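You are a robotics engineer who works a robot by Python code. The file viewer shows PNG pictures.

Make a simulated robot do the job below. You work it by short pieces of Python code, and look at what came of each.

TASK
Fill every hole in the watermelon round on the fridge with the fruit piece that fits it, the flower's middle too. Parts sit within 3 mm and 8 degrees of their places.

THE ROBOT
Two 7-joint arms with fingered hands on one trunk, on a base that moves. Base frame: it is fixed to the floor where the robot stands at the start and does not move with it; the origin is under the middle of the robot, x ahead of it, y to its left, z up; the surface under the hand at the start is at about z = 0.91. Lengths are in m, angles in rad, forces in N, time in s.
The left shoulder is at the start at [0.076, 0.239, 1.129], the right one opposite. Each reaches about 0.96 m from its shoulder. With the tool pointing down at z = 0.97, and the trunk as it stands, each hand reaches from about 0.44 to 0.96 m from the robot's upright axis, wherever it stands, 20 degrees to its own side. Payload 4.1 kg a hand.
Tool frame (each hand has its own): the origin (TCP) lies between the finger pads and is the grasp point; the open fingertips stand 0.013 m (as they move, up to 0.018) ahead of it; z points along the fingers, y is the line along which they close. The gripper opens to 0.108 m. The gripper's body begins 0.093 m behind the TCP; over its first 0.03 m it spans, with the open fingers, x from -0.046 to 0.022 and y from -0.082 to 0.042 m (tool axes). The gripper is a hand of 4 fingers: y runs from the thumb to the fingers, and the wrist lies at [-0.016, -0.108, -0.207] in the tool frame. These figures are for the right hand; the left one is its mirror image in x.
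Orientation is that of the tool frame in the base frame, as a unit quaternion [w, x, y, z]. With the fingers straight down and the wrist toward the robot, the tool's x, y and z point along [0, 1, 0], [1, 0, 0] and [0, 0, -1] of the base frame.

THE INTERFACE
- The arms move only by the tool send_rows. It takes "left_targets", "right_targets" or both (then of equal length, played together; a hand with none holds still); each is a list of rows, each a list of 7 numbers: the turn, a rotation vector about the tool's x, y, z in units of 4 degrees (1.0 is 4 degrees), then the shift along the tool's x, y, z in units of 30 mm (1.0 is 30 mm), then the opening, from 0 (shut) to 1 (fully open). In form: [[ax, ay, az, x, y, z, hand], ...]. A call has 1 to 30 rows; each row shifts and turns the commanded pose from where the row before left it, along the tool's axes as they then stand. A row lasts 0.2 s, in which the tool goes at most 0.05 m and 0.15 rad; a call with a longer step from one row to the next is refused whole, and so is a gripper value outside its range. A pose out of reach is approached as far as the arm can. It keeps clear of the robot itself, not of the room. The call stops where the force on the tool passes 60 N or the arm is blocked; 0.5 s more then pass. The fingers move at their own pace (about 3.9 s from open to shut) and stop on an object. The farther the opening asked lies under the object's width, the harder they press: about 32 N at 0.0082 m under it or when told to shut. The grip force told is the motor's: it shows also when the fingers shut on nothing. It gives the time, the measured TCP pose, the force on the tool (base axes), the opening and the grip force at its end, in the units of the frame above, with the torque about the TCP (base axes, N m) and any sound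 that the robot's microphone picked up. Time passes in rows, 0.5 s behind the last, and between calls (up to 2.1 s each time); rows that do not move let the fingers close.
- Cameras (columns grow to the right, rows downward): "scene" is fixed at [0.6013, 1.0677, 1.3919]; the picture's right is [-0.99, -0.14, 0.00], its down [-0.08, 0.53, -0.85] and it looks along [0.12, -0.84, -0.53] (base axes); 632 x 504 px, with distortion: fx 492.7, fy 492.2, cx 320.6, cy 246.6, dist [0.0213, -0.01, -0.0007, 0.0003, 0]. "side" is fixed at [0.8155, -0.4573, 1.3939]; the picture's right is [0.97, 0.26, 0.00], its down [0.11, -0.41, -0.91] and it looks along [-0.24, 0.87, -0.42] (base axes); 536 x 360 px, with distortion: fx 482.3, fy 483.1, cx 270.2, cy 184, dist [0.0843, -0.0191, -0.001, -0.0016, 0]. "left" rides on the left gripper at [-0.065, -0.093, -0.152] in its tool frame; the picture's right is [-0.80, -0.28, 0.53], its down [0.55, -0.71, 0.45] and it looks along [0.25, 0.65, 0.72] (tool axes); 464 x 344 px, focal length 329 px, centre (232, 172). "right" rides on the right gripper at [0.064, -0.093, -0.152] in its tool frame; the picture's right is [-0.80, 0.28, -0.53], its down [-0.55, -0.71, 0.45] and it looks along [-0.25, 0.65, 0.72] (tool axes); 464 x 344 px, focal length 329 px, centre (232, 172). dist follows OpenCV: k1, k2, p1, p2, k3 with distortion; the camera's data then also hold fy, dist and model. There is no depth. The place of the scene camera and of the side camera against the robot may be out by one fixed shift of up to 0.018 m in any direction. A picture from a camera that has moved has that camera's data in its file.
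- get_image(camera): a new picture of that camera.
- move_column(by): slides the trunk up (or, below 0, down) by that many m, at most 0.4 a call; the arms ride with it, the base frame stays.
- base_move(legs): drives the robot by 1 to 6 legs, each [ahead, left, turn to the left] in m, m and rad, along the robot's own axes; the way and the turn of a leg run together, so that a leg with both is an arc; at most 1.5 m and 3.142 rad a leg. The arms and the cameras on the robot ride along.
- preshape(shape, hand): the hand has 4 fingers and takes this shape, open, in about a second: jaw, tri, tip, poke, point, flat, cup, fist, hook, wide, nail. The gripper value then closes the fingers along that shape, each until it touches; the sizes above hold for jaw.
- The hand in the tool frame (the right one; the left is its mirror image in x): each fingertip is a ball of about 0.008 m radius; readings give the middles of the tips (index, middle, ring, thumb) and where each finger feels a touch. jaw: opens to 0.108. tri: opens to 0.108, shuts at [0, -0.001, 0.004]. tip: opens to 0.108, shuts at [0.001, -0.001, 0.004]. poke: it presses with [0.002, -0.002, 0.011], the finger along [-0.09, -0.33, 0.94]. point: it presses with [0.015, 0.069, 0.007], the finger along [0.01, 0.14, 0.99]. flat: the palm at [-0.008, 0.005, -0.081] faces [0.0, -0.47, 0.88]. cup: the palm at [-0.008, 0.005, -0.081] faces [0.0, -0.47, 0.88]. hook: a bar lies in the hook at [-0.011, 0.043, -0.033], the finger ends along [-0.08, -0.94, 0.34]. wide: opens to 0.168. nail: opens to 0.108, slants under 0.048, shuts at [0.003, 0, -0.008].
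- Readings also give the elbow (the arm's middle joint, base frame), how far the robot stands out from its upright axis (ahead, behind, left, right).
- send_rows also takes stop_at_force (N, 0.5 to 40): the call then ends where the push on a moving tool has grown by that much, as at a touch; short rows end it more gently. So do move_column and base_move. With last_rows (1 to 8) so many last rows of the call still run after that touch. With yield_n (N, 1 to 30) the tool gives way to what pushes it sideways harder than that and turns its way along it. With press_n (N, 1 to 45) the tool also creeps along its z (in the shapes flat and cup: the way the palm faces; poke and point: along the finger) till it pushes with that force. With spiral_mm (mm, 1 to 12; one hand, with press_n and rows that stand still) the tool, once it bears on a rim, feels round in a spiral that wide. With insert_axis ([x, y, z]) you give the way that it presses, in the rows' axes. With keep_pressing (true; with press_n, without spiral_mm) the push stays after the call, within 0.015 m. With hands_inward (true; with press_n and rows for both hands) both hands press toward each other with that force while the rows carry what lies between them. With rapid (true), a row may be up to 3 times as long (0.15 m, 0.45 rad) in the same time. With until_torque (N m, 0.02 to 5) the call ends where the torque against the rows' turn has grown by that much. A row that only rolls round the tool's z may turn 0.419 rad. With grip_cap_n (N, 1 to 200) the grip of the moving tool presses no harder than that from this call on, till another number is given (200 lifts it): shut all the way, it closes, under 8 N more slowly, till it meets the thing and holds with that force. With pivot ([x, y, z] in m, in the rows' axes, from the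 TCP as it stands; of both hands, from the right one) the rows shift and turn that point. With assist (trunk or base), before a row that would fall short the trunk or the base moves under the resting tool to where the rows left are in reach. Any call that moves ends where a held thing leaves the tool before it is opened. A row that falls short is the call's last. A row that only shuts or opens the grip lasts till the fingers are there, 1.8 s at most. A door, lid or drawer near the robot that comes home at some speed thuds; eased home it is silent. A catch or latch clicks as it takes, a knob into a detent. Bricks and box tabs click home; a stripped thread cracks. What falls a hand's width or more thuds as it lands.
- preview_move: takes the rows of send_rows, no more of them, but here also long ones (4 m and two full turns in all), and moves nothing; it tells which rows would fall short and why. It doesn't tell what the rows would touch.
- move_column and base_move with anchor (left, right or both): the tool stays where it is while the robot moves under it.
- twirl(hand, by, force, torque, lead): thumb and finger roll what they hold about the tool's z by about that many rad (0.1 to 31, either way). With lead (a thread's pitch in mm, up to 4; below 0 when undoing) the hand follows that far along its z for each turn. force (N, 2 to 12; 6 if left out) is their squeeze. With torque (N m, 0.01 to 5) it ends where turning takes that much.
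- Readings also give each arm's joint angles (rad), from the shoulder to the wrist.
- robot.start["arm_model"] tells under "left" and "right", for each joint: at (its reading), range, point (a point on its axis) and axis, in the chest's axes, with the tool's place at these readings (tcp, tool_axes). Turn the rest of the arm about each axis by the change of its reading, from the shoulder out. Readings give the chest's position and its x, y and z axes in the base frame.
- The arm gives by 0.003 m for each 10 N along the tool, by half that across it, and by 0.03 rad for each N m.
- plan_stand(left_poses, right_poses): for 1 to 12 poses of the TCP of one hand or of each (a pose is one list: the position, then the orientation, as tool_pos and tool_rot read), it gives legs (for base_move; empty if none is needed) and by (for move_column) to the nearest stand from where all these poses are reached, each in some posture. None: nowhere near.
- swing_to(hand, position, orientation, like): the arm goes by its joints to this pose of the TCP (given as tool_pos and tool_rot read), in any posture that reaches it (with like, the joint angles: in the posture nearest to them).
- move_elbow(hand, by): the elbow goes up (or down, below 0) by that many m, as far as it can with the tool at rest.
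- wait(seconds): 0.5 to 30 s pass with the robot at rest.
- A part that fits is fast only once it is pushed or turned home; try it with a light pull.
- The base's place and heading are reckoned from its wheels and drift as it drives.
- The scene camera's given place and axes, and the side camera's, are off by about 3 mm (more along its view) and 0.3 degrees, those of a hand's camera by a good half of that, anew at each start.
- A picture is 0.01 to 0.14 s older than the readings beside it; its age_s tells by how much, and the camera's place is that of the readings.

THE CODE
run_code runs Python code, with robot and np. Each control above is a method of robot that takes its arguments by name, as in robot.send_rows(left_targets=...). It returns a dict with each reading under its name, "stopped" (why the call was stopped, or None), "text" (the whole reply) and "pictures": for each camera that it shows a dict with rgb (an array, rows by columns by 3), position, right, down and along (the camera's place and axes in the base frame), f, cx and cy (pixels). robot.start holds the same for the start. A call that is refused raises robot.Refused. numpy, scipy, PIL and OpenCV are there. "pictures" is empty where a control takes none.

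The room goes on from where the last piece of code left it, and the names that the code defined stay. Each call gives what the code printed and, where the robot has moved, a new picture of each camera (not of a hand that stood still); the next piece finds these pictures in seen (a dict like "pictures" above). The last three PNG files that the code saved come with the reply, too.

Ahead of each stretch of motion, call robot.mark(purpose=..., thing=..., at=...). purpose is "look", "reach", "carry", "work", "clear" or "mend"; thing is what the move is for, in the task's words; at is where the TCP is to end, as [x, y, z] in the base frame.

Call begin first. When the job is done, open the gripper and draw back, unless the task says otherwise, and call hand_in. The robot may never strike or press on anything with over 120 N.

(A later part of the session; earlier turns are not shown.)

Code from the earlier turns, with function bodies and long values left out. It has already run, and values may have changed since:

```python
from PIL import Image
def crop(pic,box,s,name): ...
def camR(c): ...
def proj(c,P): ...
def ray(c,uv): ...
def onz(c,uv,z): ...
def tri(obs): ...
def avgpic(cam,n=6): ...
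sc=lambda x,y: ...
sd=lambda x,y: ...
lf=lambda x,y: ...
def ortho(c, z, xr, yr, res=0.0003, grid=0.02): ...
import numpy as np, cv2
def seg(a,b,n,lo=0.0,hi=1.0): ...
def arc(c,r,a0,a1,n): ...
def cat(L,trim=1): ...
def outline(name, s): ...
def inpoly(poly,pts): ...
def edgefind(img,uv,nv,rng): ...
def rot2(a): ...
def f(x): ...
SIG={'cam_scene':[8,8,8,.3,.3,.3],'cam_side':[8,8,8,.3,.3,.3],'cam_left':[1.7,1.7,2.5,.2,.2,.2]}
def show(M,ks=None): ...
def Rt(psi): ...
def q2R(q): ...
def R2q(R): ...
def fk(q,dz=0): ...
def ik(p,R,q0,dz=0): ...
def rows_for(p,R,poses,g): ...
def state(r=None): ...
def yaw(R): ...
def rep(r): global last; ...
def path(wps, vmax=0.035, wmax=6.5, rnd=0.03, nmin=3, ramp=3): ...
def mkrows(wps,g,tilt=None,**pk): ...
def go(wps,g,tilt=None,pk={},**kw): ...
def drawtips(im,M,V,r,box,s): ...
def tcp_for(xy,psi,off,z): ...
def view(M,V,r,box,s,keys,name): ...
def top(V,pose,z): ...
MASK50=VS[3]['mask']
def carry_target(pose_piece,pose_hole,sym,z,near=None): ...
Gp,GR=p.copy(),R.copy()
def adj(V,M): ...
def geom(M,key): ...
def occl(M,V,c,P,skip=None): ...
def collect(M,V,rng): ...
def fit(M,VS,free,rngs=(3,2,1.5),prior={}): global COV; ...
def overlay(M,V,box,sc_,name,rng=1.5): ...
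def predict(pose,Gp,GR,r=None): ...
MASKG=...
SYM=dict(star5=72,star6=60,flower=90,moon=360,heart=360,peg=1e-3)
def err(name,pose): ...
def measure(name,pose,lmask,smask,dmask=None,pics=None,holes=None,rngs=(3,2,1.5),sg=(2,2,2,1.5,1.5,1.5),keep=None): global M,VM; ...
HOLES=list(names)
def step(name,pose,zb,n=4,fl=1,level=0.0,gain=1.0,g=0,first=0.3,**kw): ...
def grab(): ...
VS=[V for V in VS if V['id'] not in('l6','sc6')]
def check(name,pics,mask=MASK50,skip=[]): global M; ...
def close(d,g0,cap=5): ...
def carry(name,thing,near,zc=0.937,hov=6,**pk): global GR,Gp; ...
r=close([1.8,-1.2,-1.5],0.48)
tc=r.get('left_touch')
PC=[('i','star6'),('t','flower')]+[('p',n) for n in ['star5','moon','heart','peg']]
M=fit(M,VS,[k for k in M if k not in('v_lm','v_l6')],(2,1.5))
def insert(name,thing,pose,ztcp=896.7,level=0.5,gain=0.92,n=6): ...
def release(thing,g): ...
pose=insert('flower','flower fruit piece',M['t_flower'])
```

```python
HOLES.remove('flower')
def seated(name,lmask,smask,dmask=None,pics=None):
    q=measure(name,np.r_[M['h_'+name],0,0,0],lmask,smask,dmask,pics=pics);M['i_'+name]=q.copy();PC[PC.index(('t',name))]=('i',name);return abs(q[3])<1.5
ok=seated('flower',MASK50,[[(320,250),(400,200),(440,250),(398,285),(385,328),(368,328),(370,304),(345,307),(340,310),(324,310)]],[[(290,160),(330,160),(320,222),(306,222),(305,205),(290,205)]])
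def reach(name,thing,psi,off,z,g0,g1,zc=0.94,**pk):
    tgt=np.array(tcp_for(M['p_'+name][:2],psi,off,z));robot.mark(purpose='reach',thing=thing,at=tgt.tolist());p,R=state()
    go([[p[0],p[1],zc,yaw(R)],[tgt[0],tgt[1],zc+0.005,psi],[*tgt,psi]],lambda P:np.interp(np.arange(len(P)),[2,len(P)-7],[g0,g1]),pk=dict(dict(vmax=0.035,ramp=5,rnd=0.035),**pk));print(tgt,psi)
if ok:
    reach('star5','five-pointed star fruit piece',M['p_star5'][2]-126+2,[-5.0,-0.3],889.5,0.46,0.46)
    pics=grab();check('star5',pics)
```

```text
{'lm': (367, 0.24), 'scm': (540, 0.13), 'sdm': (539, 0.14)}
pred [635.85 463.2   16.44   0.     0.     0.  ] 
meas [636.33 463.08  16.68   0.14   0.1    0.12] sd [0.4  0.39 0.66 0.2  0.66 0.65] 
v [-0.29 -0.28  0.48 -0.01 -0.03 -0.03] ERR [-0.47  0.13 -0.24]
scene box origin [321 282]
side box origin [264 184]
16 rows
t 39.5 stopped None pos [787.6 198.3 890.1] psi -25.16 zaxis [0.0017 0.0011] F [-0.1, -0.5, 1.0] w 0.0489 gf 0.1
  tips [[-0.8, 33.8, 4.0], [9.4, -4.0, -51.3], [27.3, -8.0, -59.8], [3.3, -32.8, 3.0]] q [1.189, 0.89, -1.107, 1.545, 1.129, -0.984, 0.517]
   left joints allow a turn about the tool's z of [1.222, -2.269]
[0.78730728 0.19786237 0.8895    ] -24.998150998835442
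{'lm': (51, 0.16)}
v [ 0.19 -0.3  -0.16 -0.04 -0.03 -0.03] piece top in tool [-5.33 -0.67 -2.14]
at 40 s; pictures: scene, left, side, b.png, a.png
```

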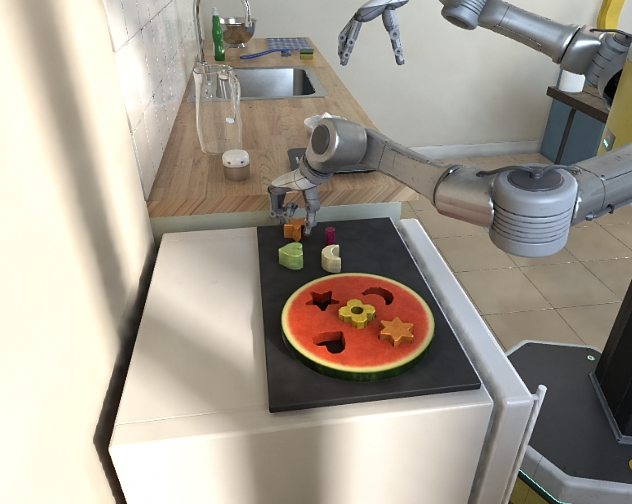

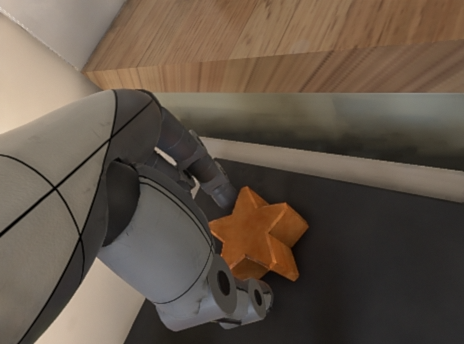

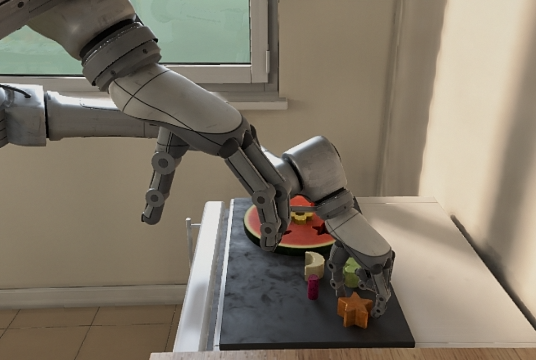

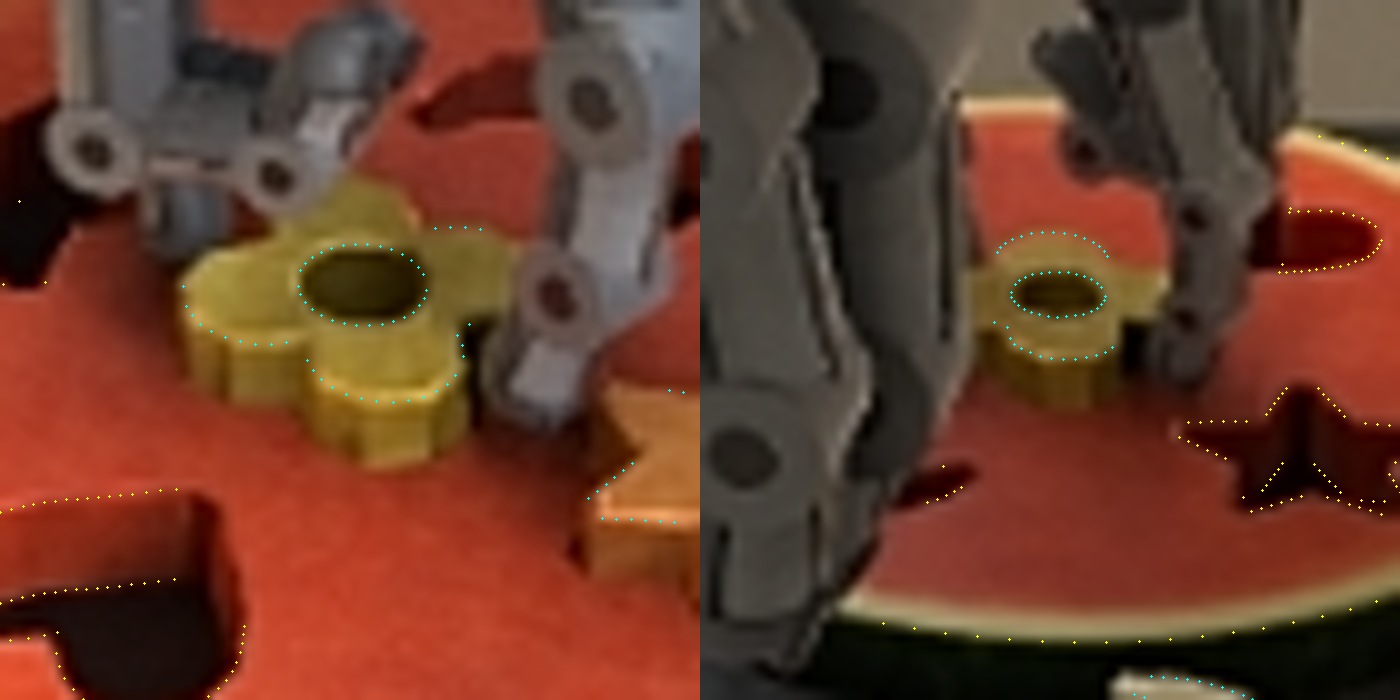

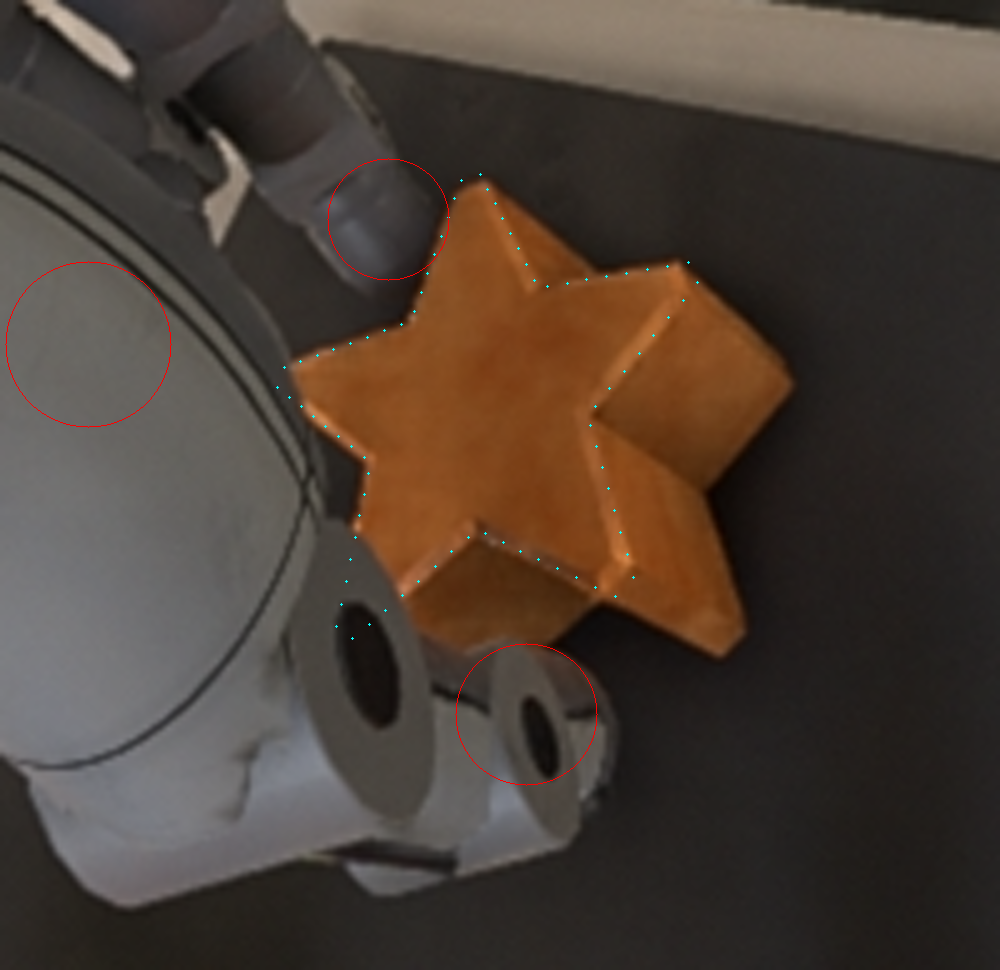

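```python
def close0(cap=5):
    r=robot.send_rows(left_targets=[[0,0,0,0,0,0,0]]*2,grip_cap_n=cap);rep(r);return r
r=close0()
tc=r.get('left_touch')
if tc and tc[0] and tc[3] and r['left_grip_width']>0.022: pose=carry('star5','five-pointed star fruit piece',-21,zc=0.94);print(pose)
```

```text
t 41.2 stopped None pos [787.5 198.3 890.4] psi -25.16 zaxis [ 0.0028 -0.0006] F [0.1, 0.8, 0.7] w 0.0268 gf 2.9
  tips [[-0.6, 21.1, 3.5], [8.5, -4.1, -57.0], [27.4, -7.1, -64.6], [0.8, -21.6, 3.1]] q [1.189, 0.89, -1.107, 1.545, 1.129, -0.984, 0.518]
   left_mean force [0.04, -0.09, -0.1]
   left_touch [[0.0004, 0.0161, 0.0044], None, None, [0.0011, -0.0158, 0.0028]]
   left joints allow a turn about the tool's z of [1.222, -2.269]
15 rows
t 44.7 stopped None pos [698.1 434.4 915.2] psi -21.51 zaxis [-0.0055 -0.0062] F [-0.1, 0.6, -0.1] w 0.0272 gf 2.9
  tips [[-1.0, 20.8, 3.9], [8.5, -4.1, -57.0], [27.1, -7.8, -66.4], [0.8, -21.6, 3.1]] q [0.974, 1.379, -0.969, 1.712, 1.442, -0.874, 0.216]
   left_touch [[-0.0001, 0.0163, 0.0038], None, None, [0.0005, -0.0147, 0.0029]]
   left joints allow a turn about the tool's z of [1.571, -3.316]
[np.float64(0.6997334850443995), np.float64(0.4347702590951188), np.float64(0.915)] -21.603989185489702
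[695.60054651 429.24037862 102.6574154   24.84873349  -0.32735092
   0.47438635]
at 45 s; pictures: scene, left, side
```

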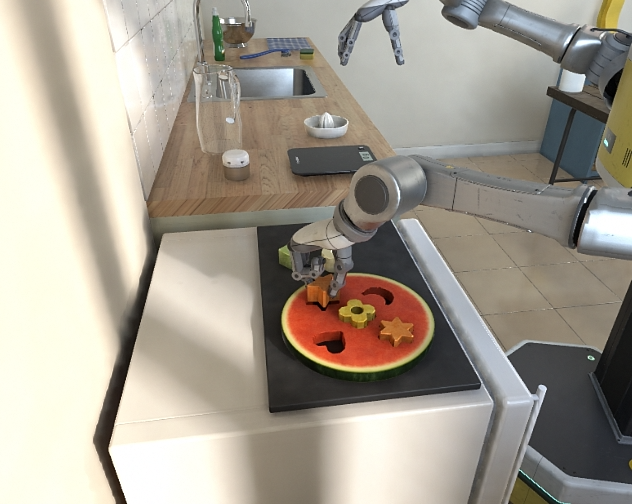

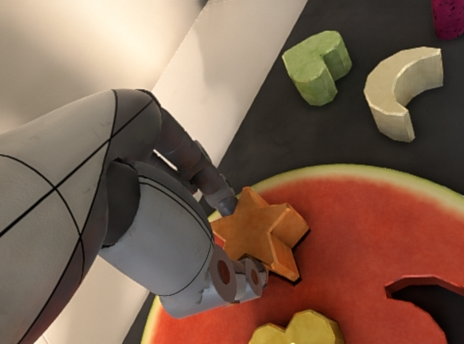

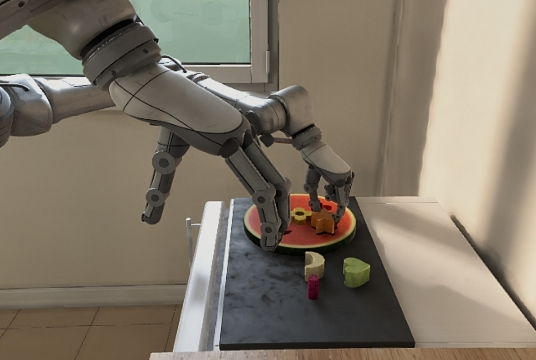

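```python
PC[PC.index(('p','star5'))]=('t','star5')
MASKG2=[[(0,125),(110,85),(155,88),(200,140),(238,192),(234,212),(222,218),(208,218),(218,246),(238,260),(265,258),(271,280),(260,303),(175,324),(150,295),(100,270),(30,344),(0,344)]]
pose=measure('star5',pose,MASKG2,[[(286,232),(370,160),(420,200),(356,255),(346,298),(330,298),(330,276),(312,280),(305,288),(290,280)]],[[(300,150),(358,170),(345,226),(333,226),(332,208),(318,212),(305,208)]],keep='8',sg=(2,2,2,2,3,3))
```

```text
{'l8': (328, 0.23), 'sc8': (523, 0.13), 'sd8': (460, 0.15)}
pred [695.6  429.24 102.66  24.85  -0.33   0.47] 
meas [696.12 428.5  102.69  23.8    1.28   0.05] sd [0.22 0.29 0.44 0.2  0.7  0.53] 
v [-0.23  0.2   0.02 -0.07  0.02 -0.03] ERR [ 1.35  1.27 -0.13]
scene box origin [288 254]
side box origin [289 186]
at 45 s; pictures: a.png, b.png
```

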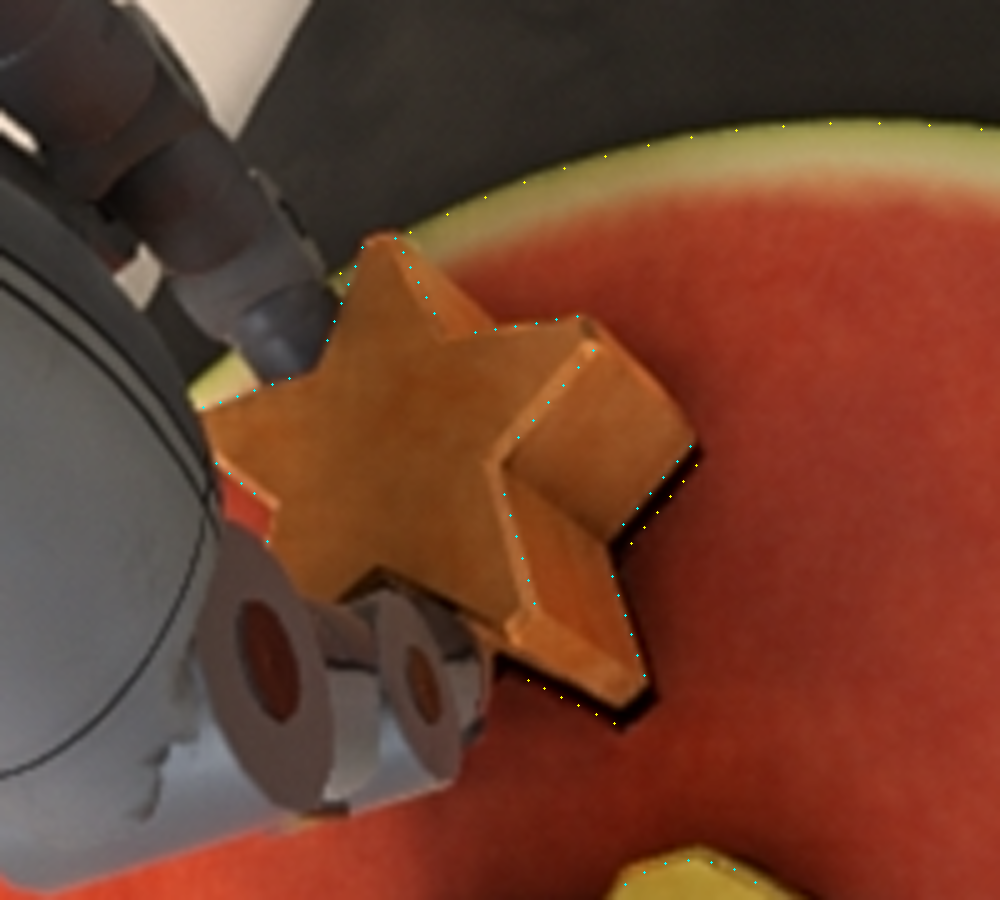

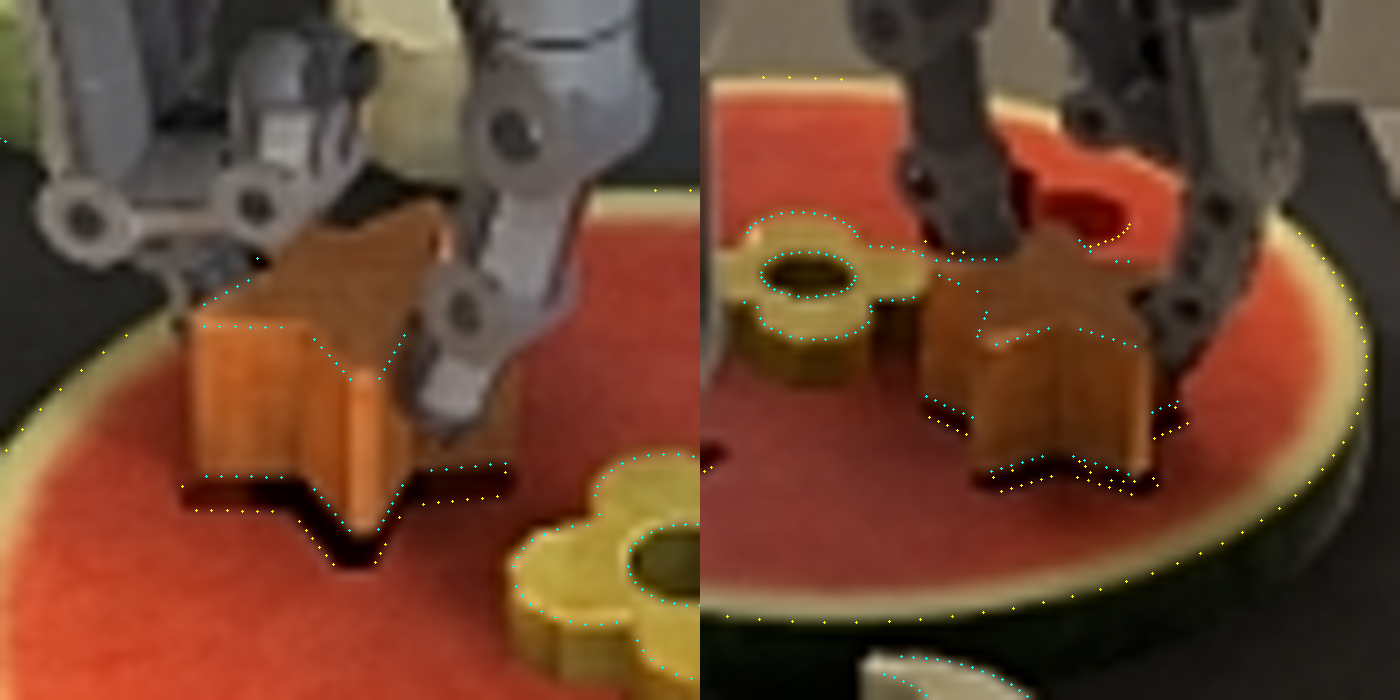

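```python
pose=insert('star5','five-pointed star fruit piece',pose,ztcp=897.2,gain=0.85)
if pose[3]<9: release('five-pointed star fruit piece',0.38)
```

```text
t 46.4 stopped None pos [700.1 435.4 896.2] psi -21.51 zaxis [ 0.0062 -0.0127] F [0.3, 0.0, 1.7] w 0.0273 gf 3.1
  tips [[-1.0, 20.8, 3.9], [8.5, -4.1, -57.0], [27.1, -7.8, -66.4], [0.8, -21.6, 3.1]] q [0.942, 1.367, -0.97, 1.698, 1.428, -0.834, 0.208]
   left_touch [[0.0001, 0.0162, 0.0052], None, None, [0.0001, -0.0194, 0.0064]]
   left joints allow a turn about the tool's z of [1.571, -3.142]
  piece [698.46 429.31 102.7    4.82   0.91  -0.62] err [-1.    0.47 -0.14]
t 47.9 stopped None pos [700.5 435.2 896.2] psi -21.51 zaxis [ 0.0062 -0.0127] F [-0.4, 0.7, 2.3] w 0.043 gf 3.5
  tips [[0.3, 29.7, 4.9], [9.1, -3.9, -52.7], [27.7, -7.4, -60.0], [3.4, -30.5, 3.5]] q [0.942, 1.365, -0.972, 1.698, 1.428, -0.836, 0.208]
   left_mean force [0.23, 0.07, 1.3]
   left_touch [[-0.0039, 0.0307, 0.0137], None, None, [-0.0011, -0.035, 0.0126]]
   left joints allow a turn about the tool's z of [1.571, -3.142]
at 48 s; pictures: scene, left, side
```

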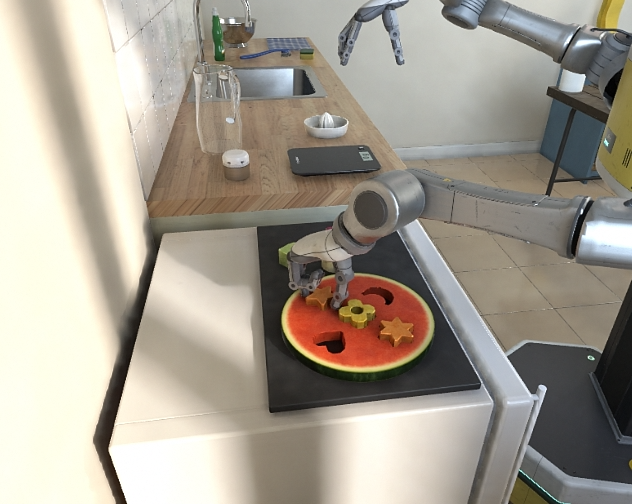

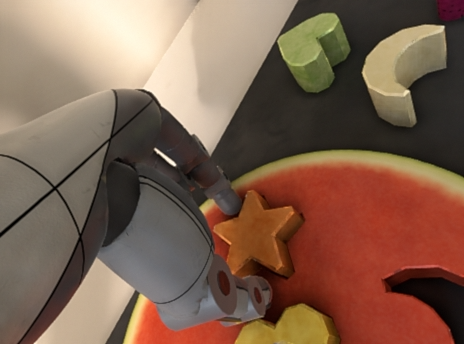

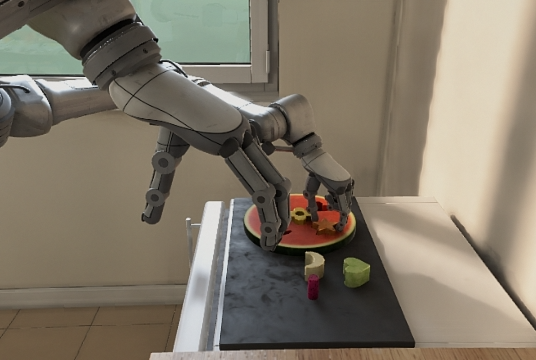

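```python
HOLES.remove('star5')
ok=seated('star5',MASK50,[[(286,240),(370,170),(420,210),(356,265),(346,310),(330,310),(330,287),(312,292),(305,300),(288,290)]],[[(300,158),(358,178),(348,234),(335,234),(333,216),(318,222),(303,220)]])
x,y,h=M['p_heart'];res=0.0001
im=ortho(adj(VM[0],M),M['z'][2]/1000,(x/1000-.045,x/1000+.045),(y/1000-.045,y/1000+.045),res,0.01)
def px(P): return (int((y/1000+.045-P[1])/res),int((x/1000+.045-P[0])/res))
for P in geom(M,('p','heart','top'))[0]: cv2.circle(im,px(P),2,(0,255,255),-1)
cv2.circle(im,px([x/1000,y/1000]),4,(255,0,0),-1)
Image.fromarray(im).save('c.png')
p0,R0=state()
seq=[(.70,.435,.94,-21),(.775,.297,.945,58),(.775,.297,.89,58),(.775,.297,.94,58),(.72,.41,.94,-7),(.671,.525,.94,-73),(.671,.525,.897,-73),(.671,.525,.94,-73),(.708,.298,.94,11),(.708,.298,.89,11),(.708,.298,.94,11),(.65,.35,.94,-53),(.6,.393,.94,-118),(.6,.393,.89,-118),(.6,.393,.89,-126)]
print(robot.preview_move(left_targets=rows_for(p0,R0,[(t[:3],Rt(t[3])) for t in seq],0.5))['text'])
```

```text
{'lm': (307, 0.22), 'scm': (454, 0.13), 'sdm': (370, 0.14)}
pred [697.46 429.78 102.56   0.     0.     0.  ] 
meas [698.25 430.05 102.7   -0.03   0.13   0.55] sd [0.43 0.45 0.46 0.36 0.88 0.7 ] 
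v [-0.15  0.45 -1.19  0.07  0.09 -0.06] ERR [-0.79 -0.27 -0.14]
scene box origin [286 266]
side box origin [290 195]
every row is in reach
left fingertips at the last pose, as now bent (base frame): [[0.582, 0.371, 0.886], [0.609, 0.392, 0.942], [0.626, 0.385, 0.951], [0.62, 0.417, 0.888]]
at 48 s; pictures: scene, side, a.png, b.png, c.png
```

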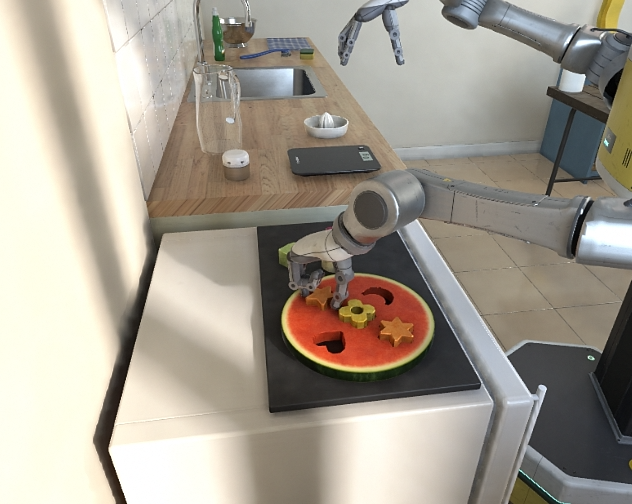

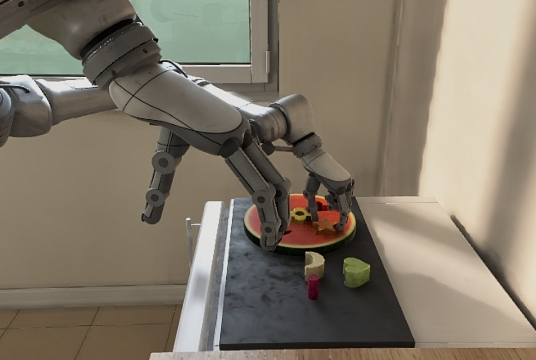

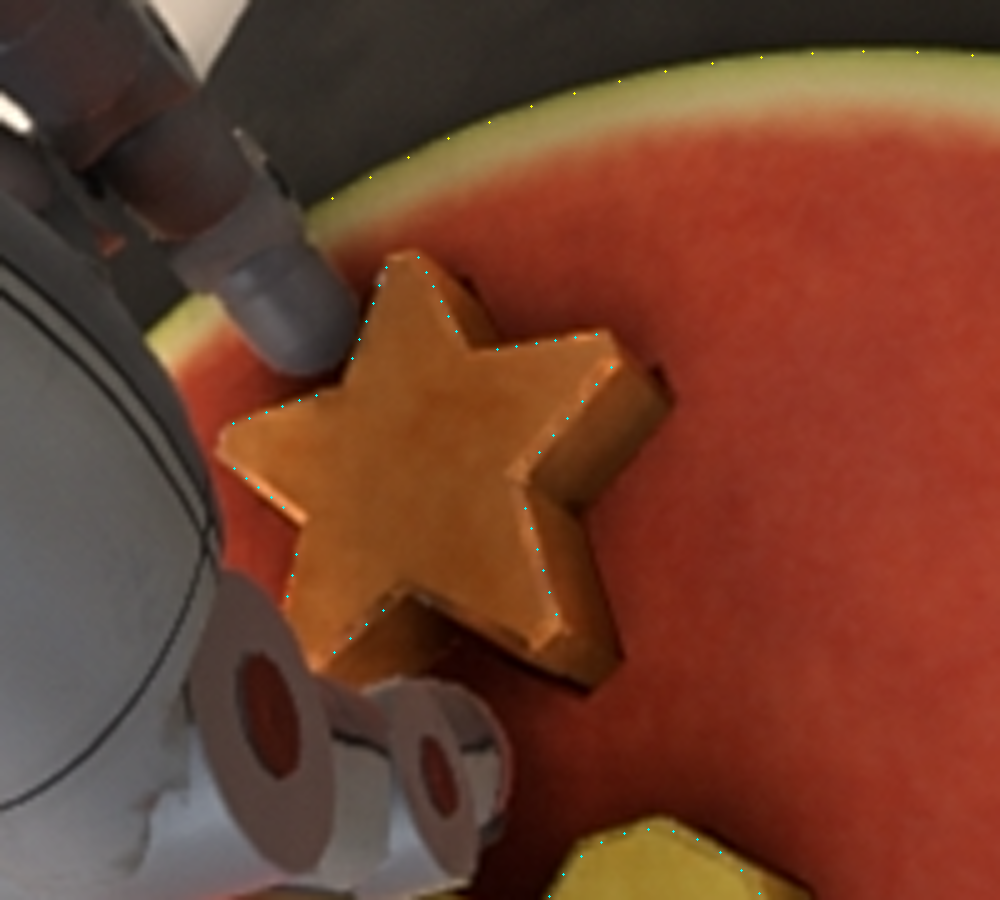

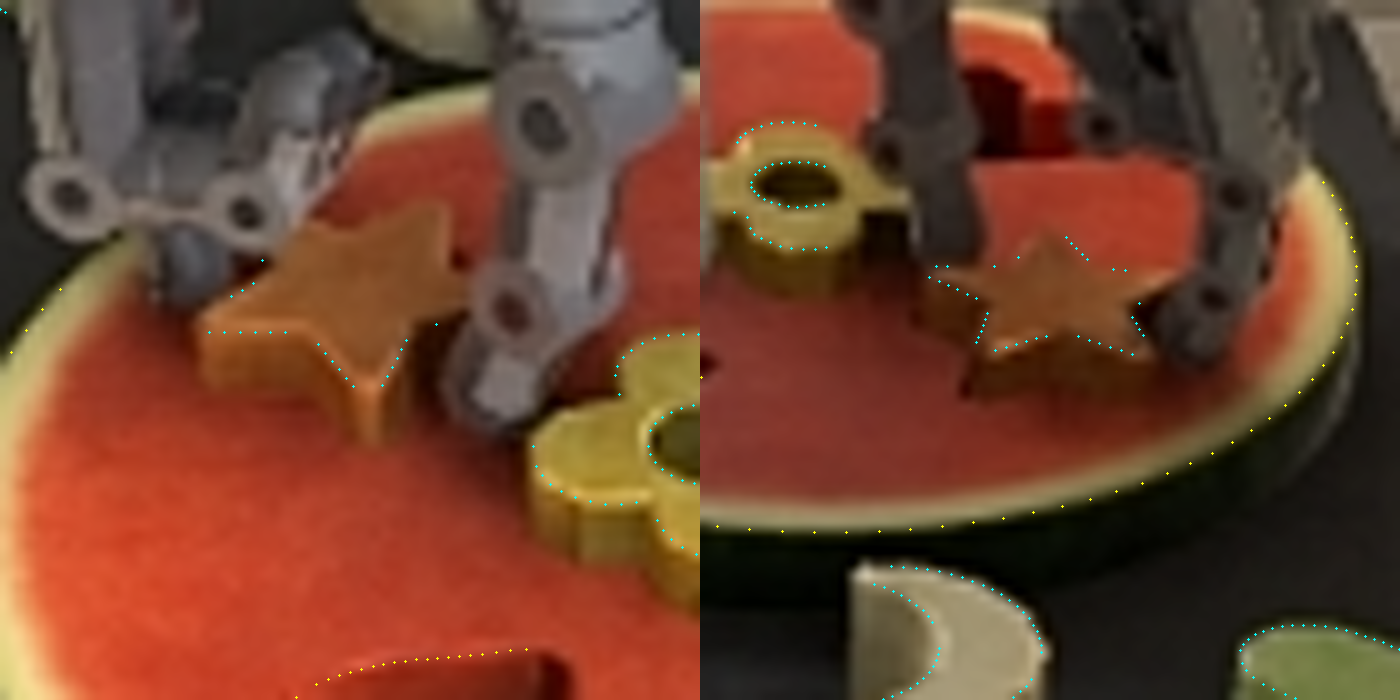

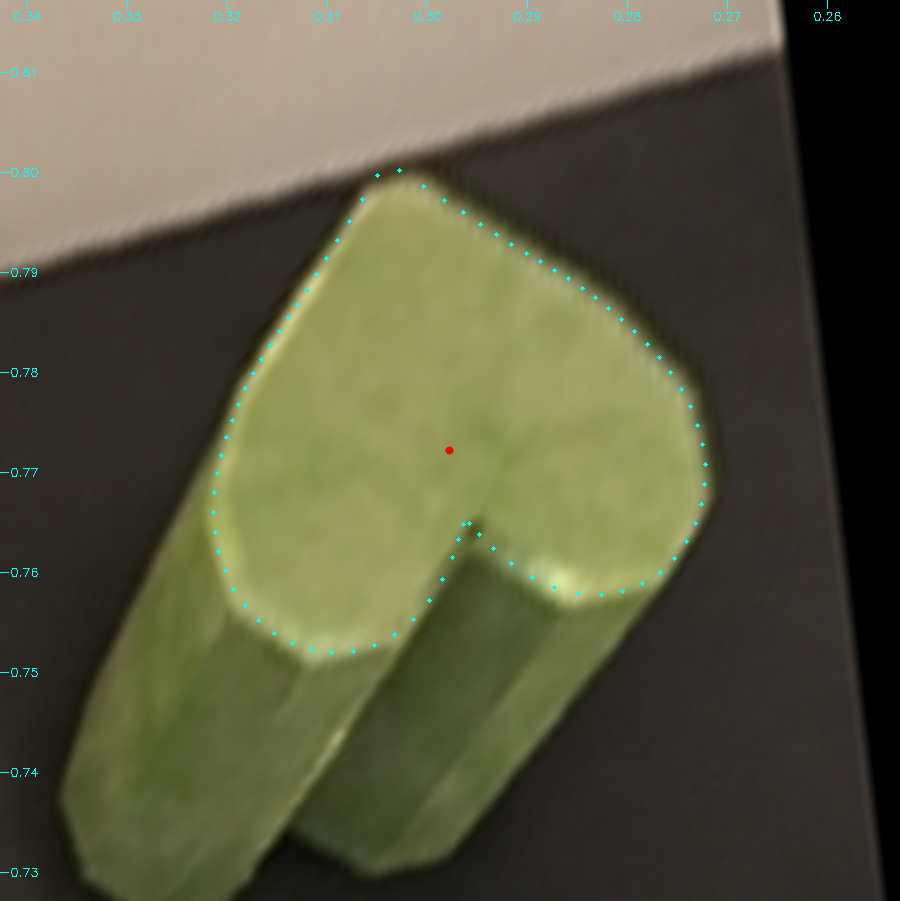

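```python
psi=58;tgt=np.array(tcp_for(M['p_heart'][:2],psi,[5.5,1.5],889.5));robot.mark(purpose='reach',thing='heart fruit piece',at=tgt.tolist());p,R=state()
go([[p[0],p[1],0.945,yaw(R)],[tgt[0],tgt[1],0.945,psi]],lambda P:np.interp(np.arange(len(P)),[3,len(P)-1],[0.38,0.9]),pk=dict(vmax=0.03,wmax=7.5,ramp=3,rnd=0.025))
rep(robot.preshape(shape='tri',hand='left'))
```

```text
15 rows
t 48.7 stopped stopped in row 2 (left hand): the held thing left the tool; the commanded pose is now the measured one pos [698.8 438.1 913.6] psi -21.51 zaxis [ 0.0062 -0.0127] F [-0.7, -0.6, 0.5] w 0.0367 gf 0.1
  tips [[-0.1, 28.0, 4.7], [9.1, -3.9, -52.7], [27.7, -7.4, -60.0], [1.4, -28.6, 2.7]] q [0.963, 1.377, -0.958, 1.7, 1.449, -0.862, 0.202]
   left joints allow a turn about the tool's z of [1.571, -3.142]
   stopped in row 2 (left hand) the held thing left the tool; the commanded pose is now the measured one
t 49.6 stopped None pos [699.1 437.9 913.5] psi -21.60 zaxis [ 0.0034 -0.0122] F [0.5, -0.2, 0.2] w 0.1003 gf 0.1
  tips [[-8.6, 61.0, 4.2], [9.8, 53.9, 4.6], [27.7, -7.4, -60.0], [6.4, -58.5, 1.2]] q [0.963, 1.375, -0.958, 1.7, 1.449, -0.864, 0.201]
at 50 s; pictures: scene, left, side
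```

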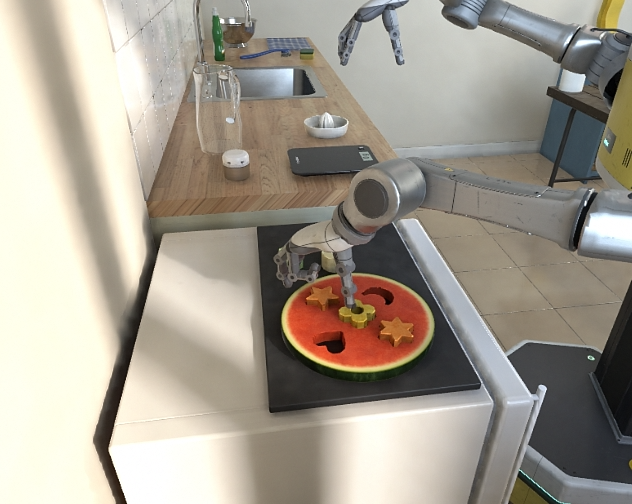

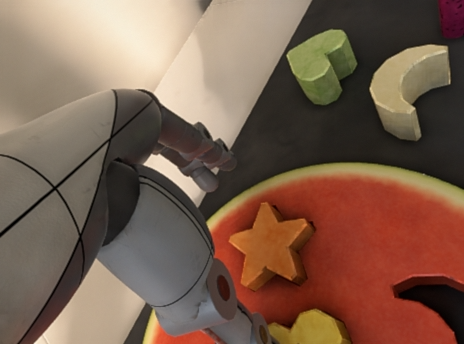

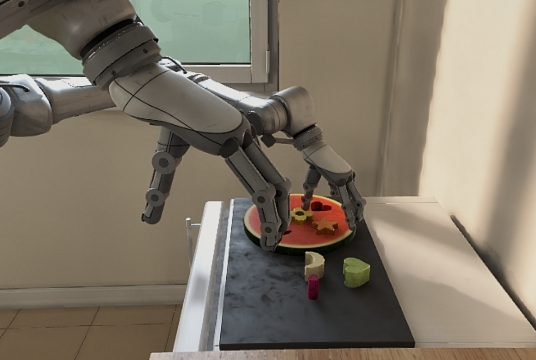

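```python
reach('heart','heart fruit piece',58,[6.8,1.5],889.5,1.0,0.59,zc=0.935,wmax=7.5,ramp=4)
pics=grab();check('heart',pics,skip=[('p','moon'),('p','peg')])
```

```text
16 rows
t 53.3 stopped None pos [779.5 292.3 890.1] psi 57.95 zaxis [ 0.0003 -0.0063] F [0.1, 0.2, -0.1] w 0.0633 gf 0.1
  tips [[-9.0, 40.7, 4.6], [10.1, 40.2, 3.8], [27.2, -7.9, -58.1], [3.7, -38.5, 2.5]] q [1.208, 0.768, -1.133, 1.436, 0.782, -1.738, 1.845]
   left joints allow a turn about the tool's z of [2.618, -1.047]
[0.77717722 0.29277564 0.8895    ] 58
{'lm': (54, 0.24)}
v [ 0.19 -0.13 -0.05 -0.01 -0.02 -0.  ] piece top in tool [ 9.24  0.66 -2.06]
at 53 s; pictures: scene, left, side, a.png
```

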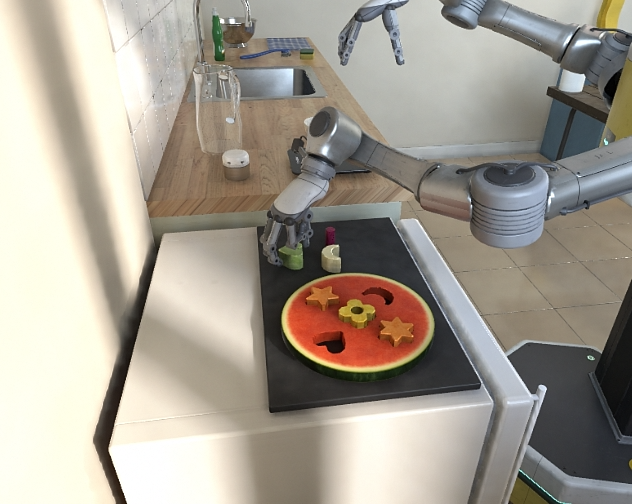

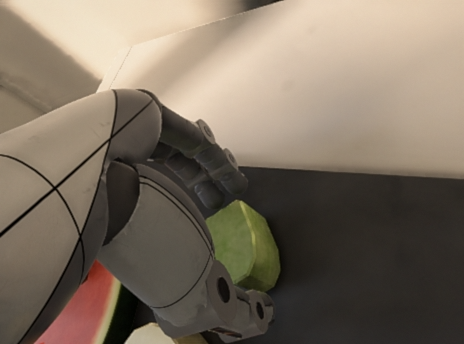

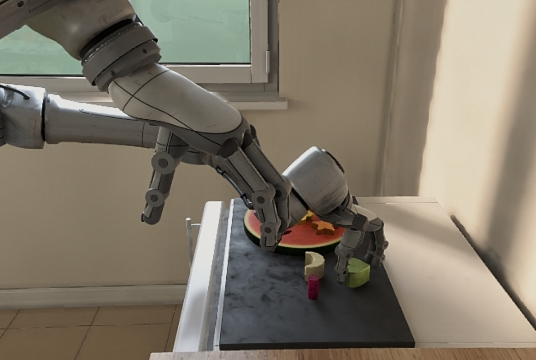

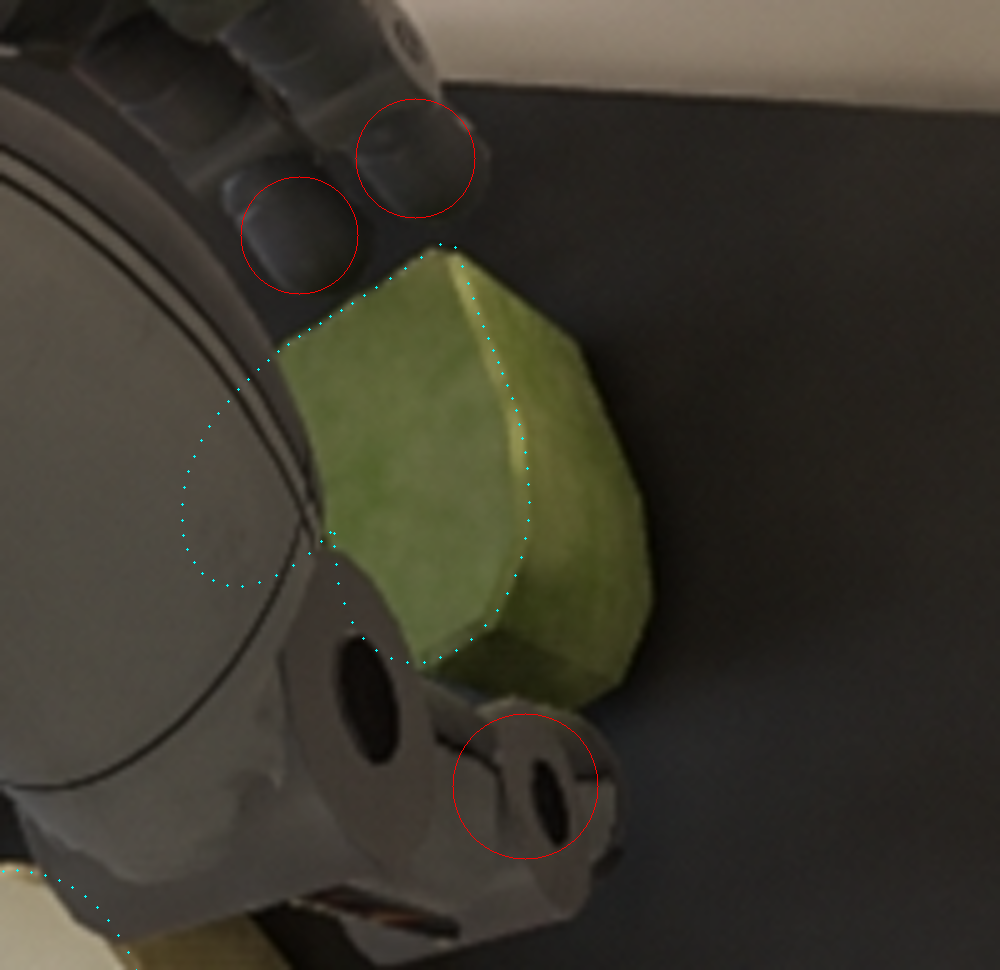

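```python
r=close([3.0,-1.5,0.3],0.55)
pics=grab();check('heart',pics,skip=[('p','moon'),('p','peg')])
```

```text
t 55.3 stopped None pos [775.8 291.5 888.8] psi 57.95 zaxis [ 0.0003 -0.0063] F [-0.3, 0.7, 0.2] w 0.0421 gf 4.7
  tips [[-9.4, 27.5, 3.8], [9.2, 27.2, 3.7], [27.5, -8.2, -66.3], [3.2, -31.2, 3.1]] q [1.199, 0.777, -1.129, 1.456, 0.778, -1.744, 1.852]
   left_mean force [0.16, -0.02, 0.15]
   left_touch [[-0.0084, 0.0205, 0.0042], [0.0099, 0.021, 0.004], None, [0.003, -0.0239, 0.0032]]
   left joints allow a turn about the tool's z of [2.618, -1.047]
{'lm': (56, 0.24)}
v [ 0.42  0.85  0.43  0.17 -0.04 -0.04] piece top in tool [ 6.21  2.34 -2.88]
at 55 s; pictures: scene, left, side, a.png
```

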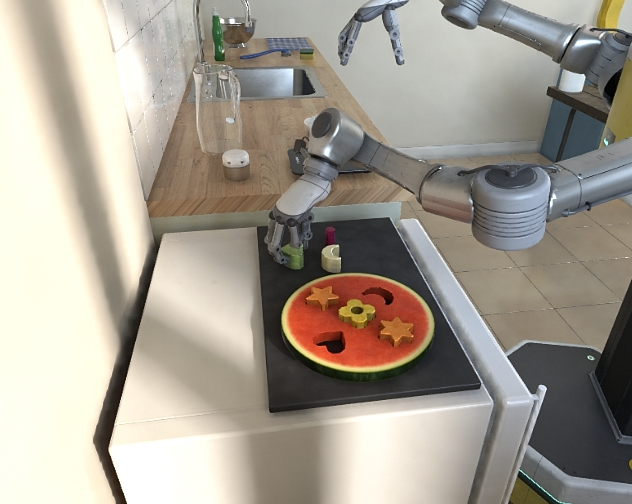

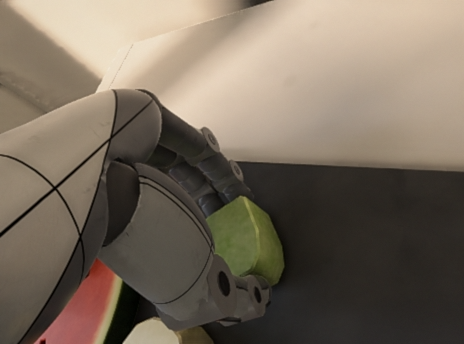

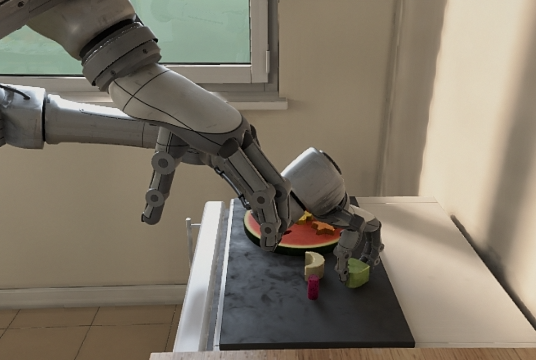

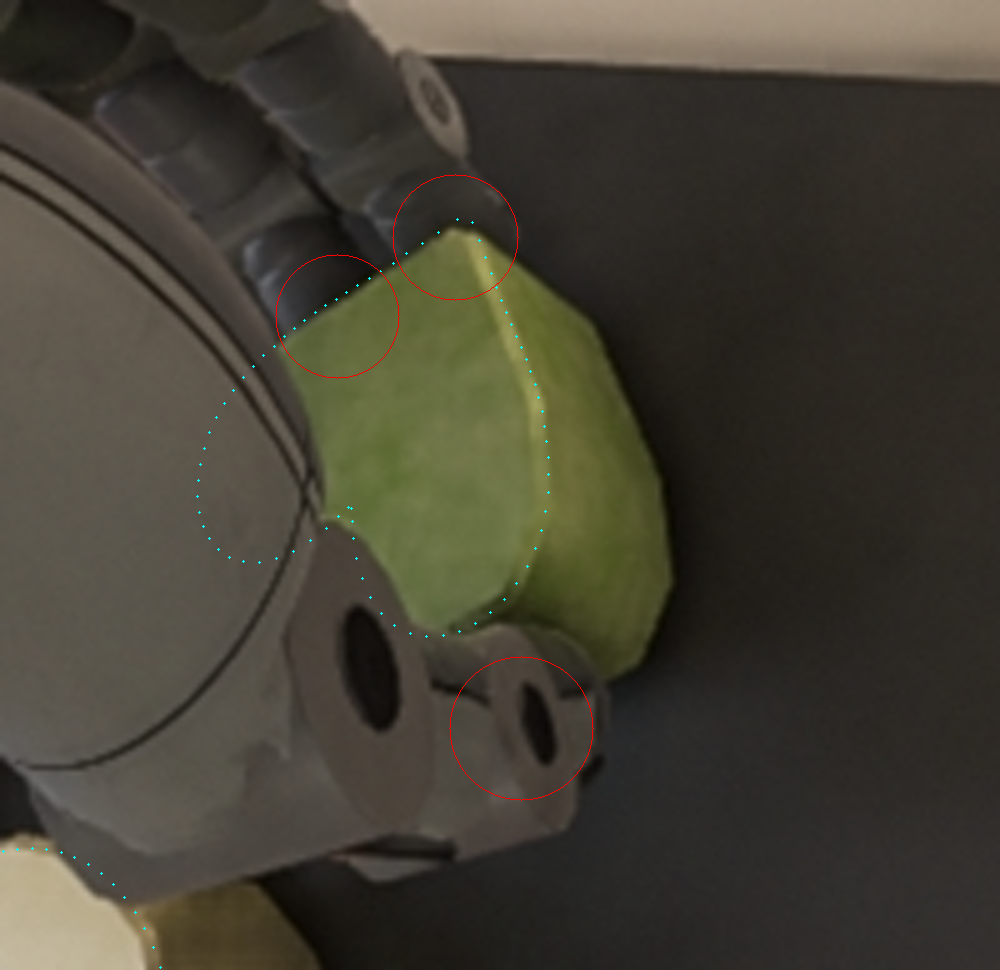

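```python
pose=carry('heart','heart fruit piece',-73,zc=0.94,wmax=7.5);print(pose)
```

```text
24 rows
t 60.6 stopped None pos [663.  529.7 914.6] psi -72.75 zaxis [-0.0061  0.0132] F [-0.3, 1.1, -0.7] w 0.0414 gf 4.7
  tips [[-8.1, 26.4, 5.1], [9.2, 27.2, 3.7], [27.1, -5.0, -69.5], [3.2, -31.2, 3.1]] q [1.026, 1.239, -0.77, 1.061, 2.03, -1.503, -1.244]
   left_touch [[-0.0091, 0.0206, 0.0044], [0.01, 0.0209, 0.0042], None, [0.0031, -0.0241, 0.0026]]
   left joints allow a turn about the tool's z of [0.524, -4.189]
[np.float64(0.6637867509224672), np.float64(0.52933889047612), np.float64(0.9134000000000001)] -72.98446601597655
[ 669.97808637  528.66425565 -118.18972539   25.7815763     0.53386061
    0.06230742]
at 61 s; pictures: scene, left, side
```

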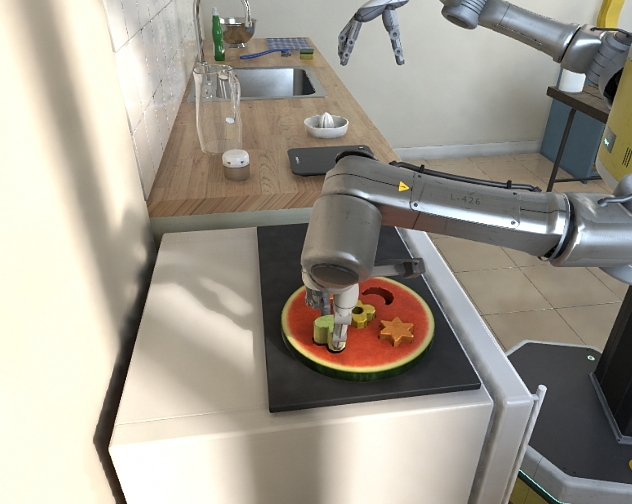

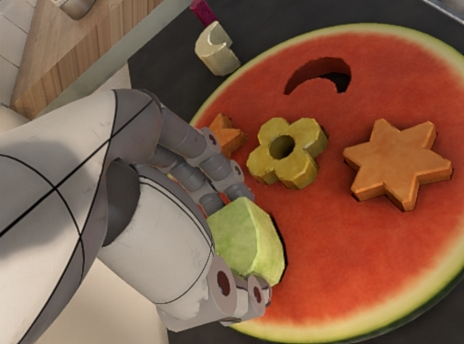

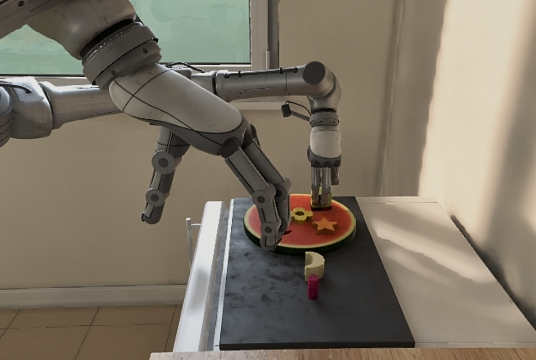

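```python
def meloncheck(pics,skip=[],dm=[]):
    VV=[dict(id='a',cam='scene',pic=pics['scene'],pieces=[k for k in PC if k[0]=='i'],holes=HOLES),dict(id='b',cam='side',pic=pics['side'],pieces=[k for k in PC if k[0]=='i'],holes=HOLES,mask=VS[1]['mask']+dm)]
    fr=['h_melon']+['h_'+n for n in HOLES];m=fit(M,VV,fr,(2,1.5));print({k:(m[k]-M[k]).round(2).tolist() for k in fr})
meloncheck(pics,dm=[[(290,150),(350,150),(390,240),(385,290),(335,290),(335,228),(290,205)]])
PC[PC.index(('p','heart'))]=('t','heart')
MASKH=[[(0,125),(110,85),(155,88),(215,128),(255,195),(245,196),(236,197),(207,215),(217,250),(235,272),(268,275),(274,300),(262,320),(175,335),(150,300),(100,270),(30,344),(0,344)]]
pose=measure('heart',pose,MASKH,[[(300,200),(430,200),(430,280),(362,286),(350,325),(346,349),(332,349),(333,316),(305,312)]],[[(308,120),(343,120),(340,188),(331,188),(331,206),(311,206)]],keep='9',sg=(2,2,2,2,3,3))
```

```text
{'a': (486, 0.13), 'b': (111, 0.2)}
{'h_melon': [-0.07, -0.04, 3.69], 'h_moon': [0.29, -0.11, 0.77], 'h_heart': [-0.01, 0.07, -0.28]}
{'l9': (497, 0.31), 'sc9': (366, 0.13), 'sd9': (410, 0.17)}
pred [ 669.98  528.66 -118.19   25.78    0.53    0.06] 
meas [ 669.08  531.73 -118.72   25.73    1.88   -0.58] sd [0.23 0.4  0.69 0.27 1.03 0.72] 
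v [-0.45 -0.69 -0.08 -0.12  0.03  0.11] ERR [ 1.71 -3.7   0.3 ]
scene box origin [296 297]
side box origin [285 162]
at 61 s; pictures: a.png, b.png
```

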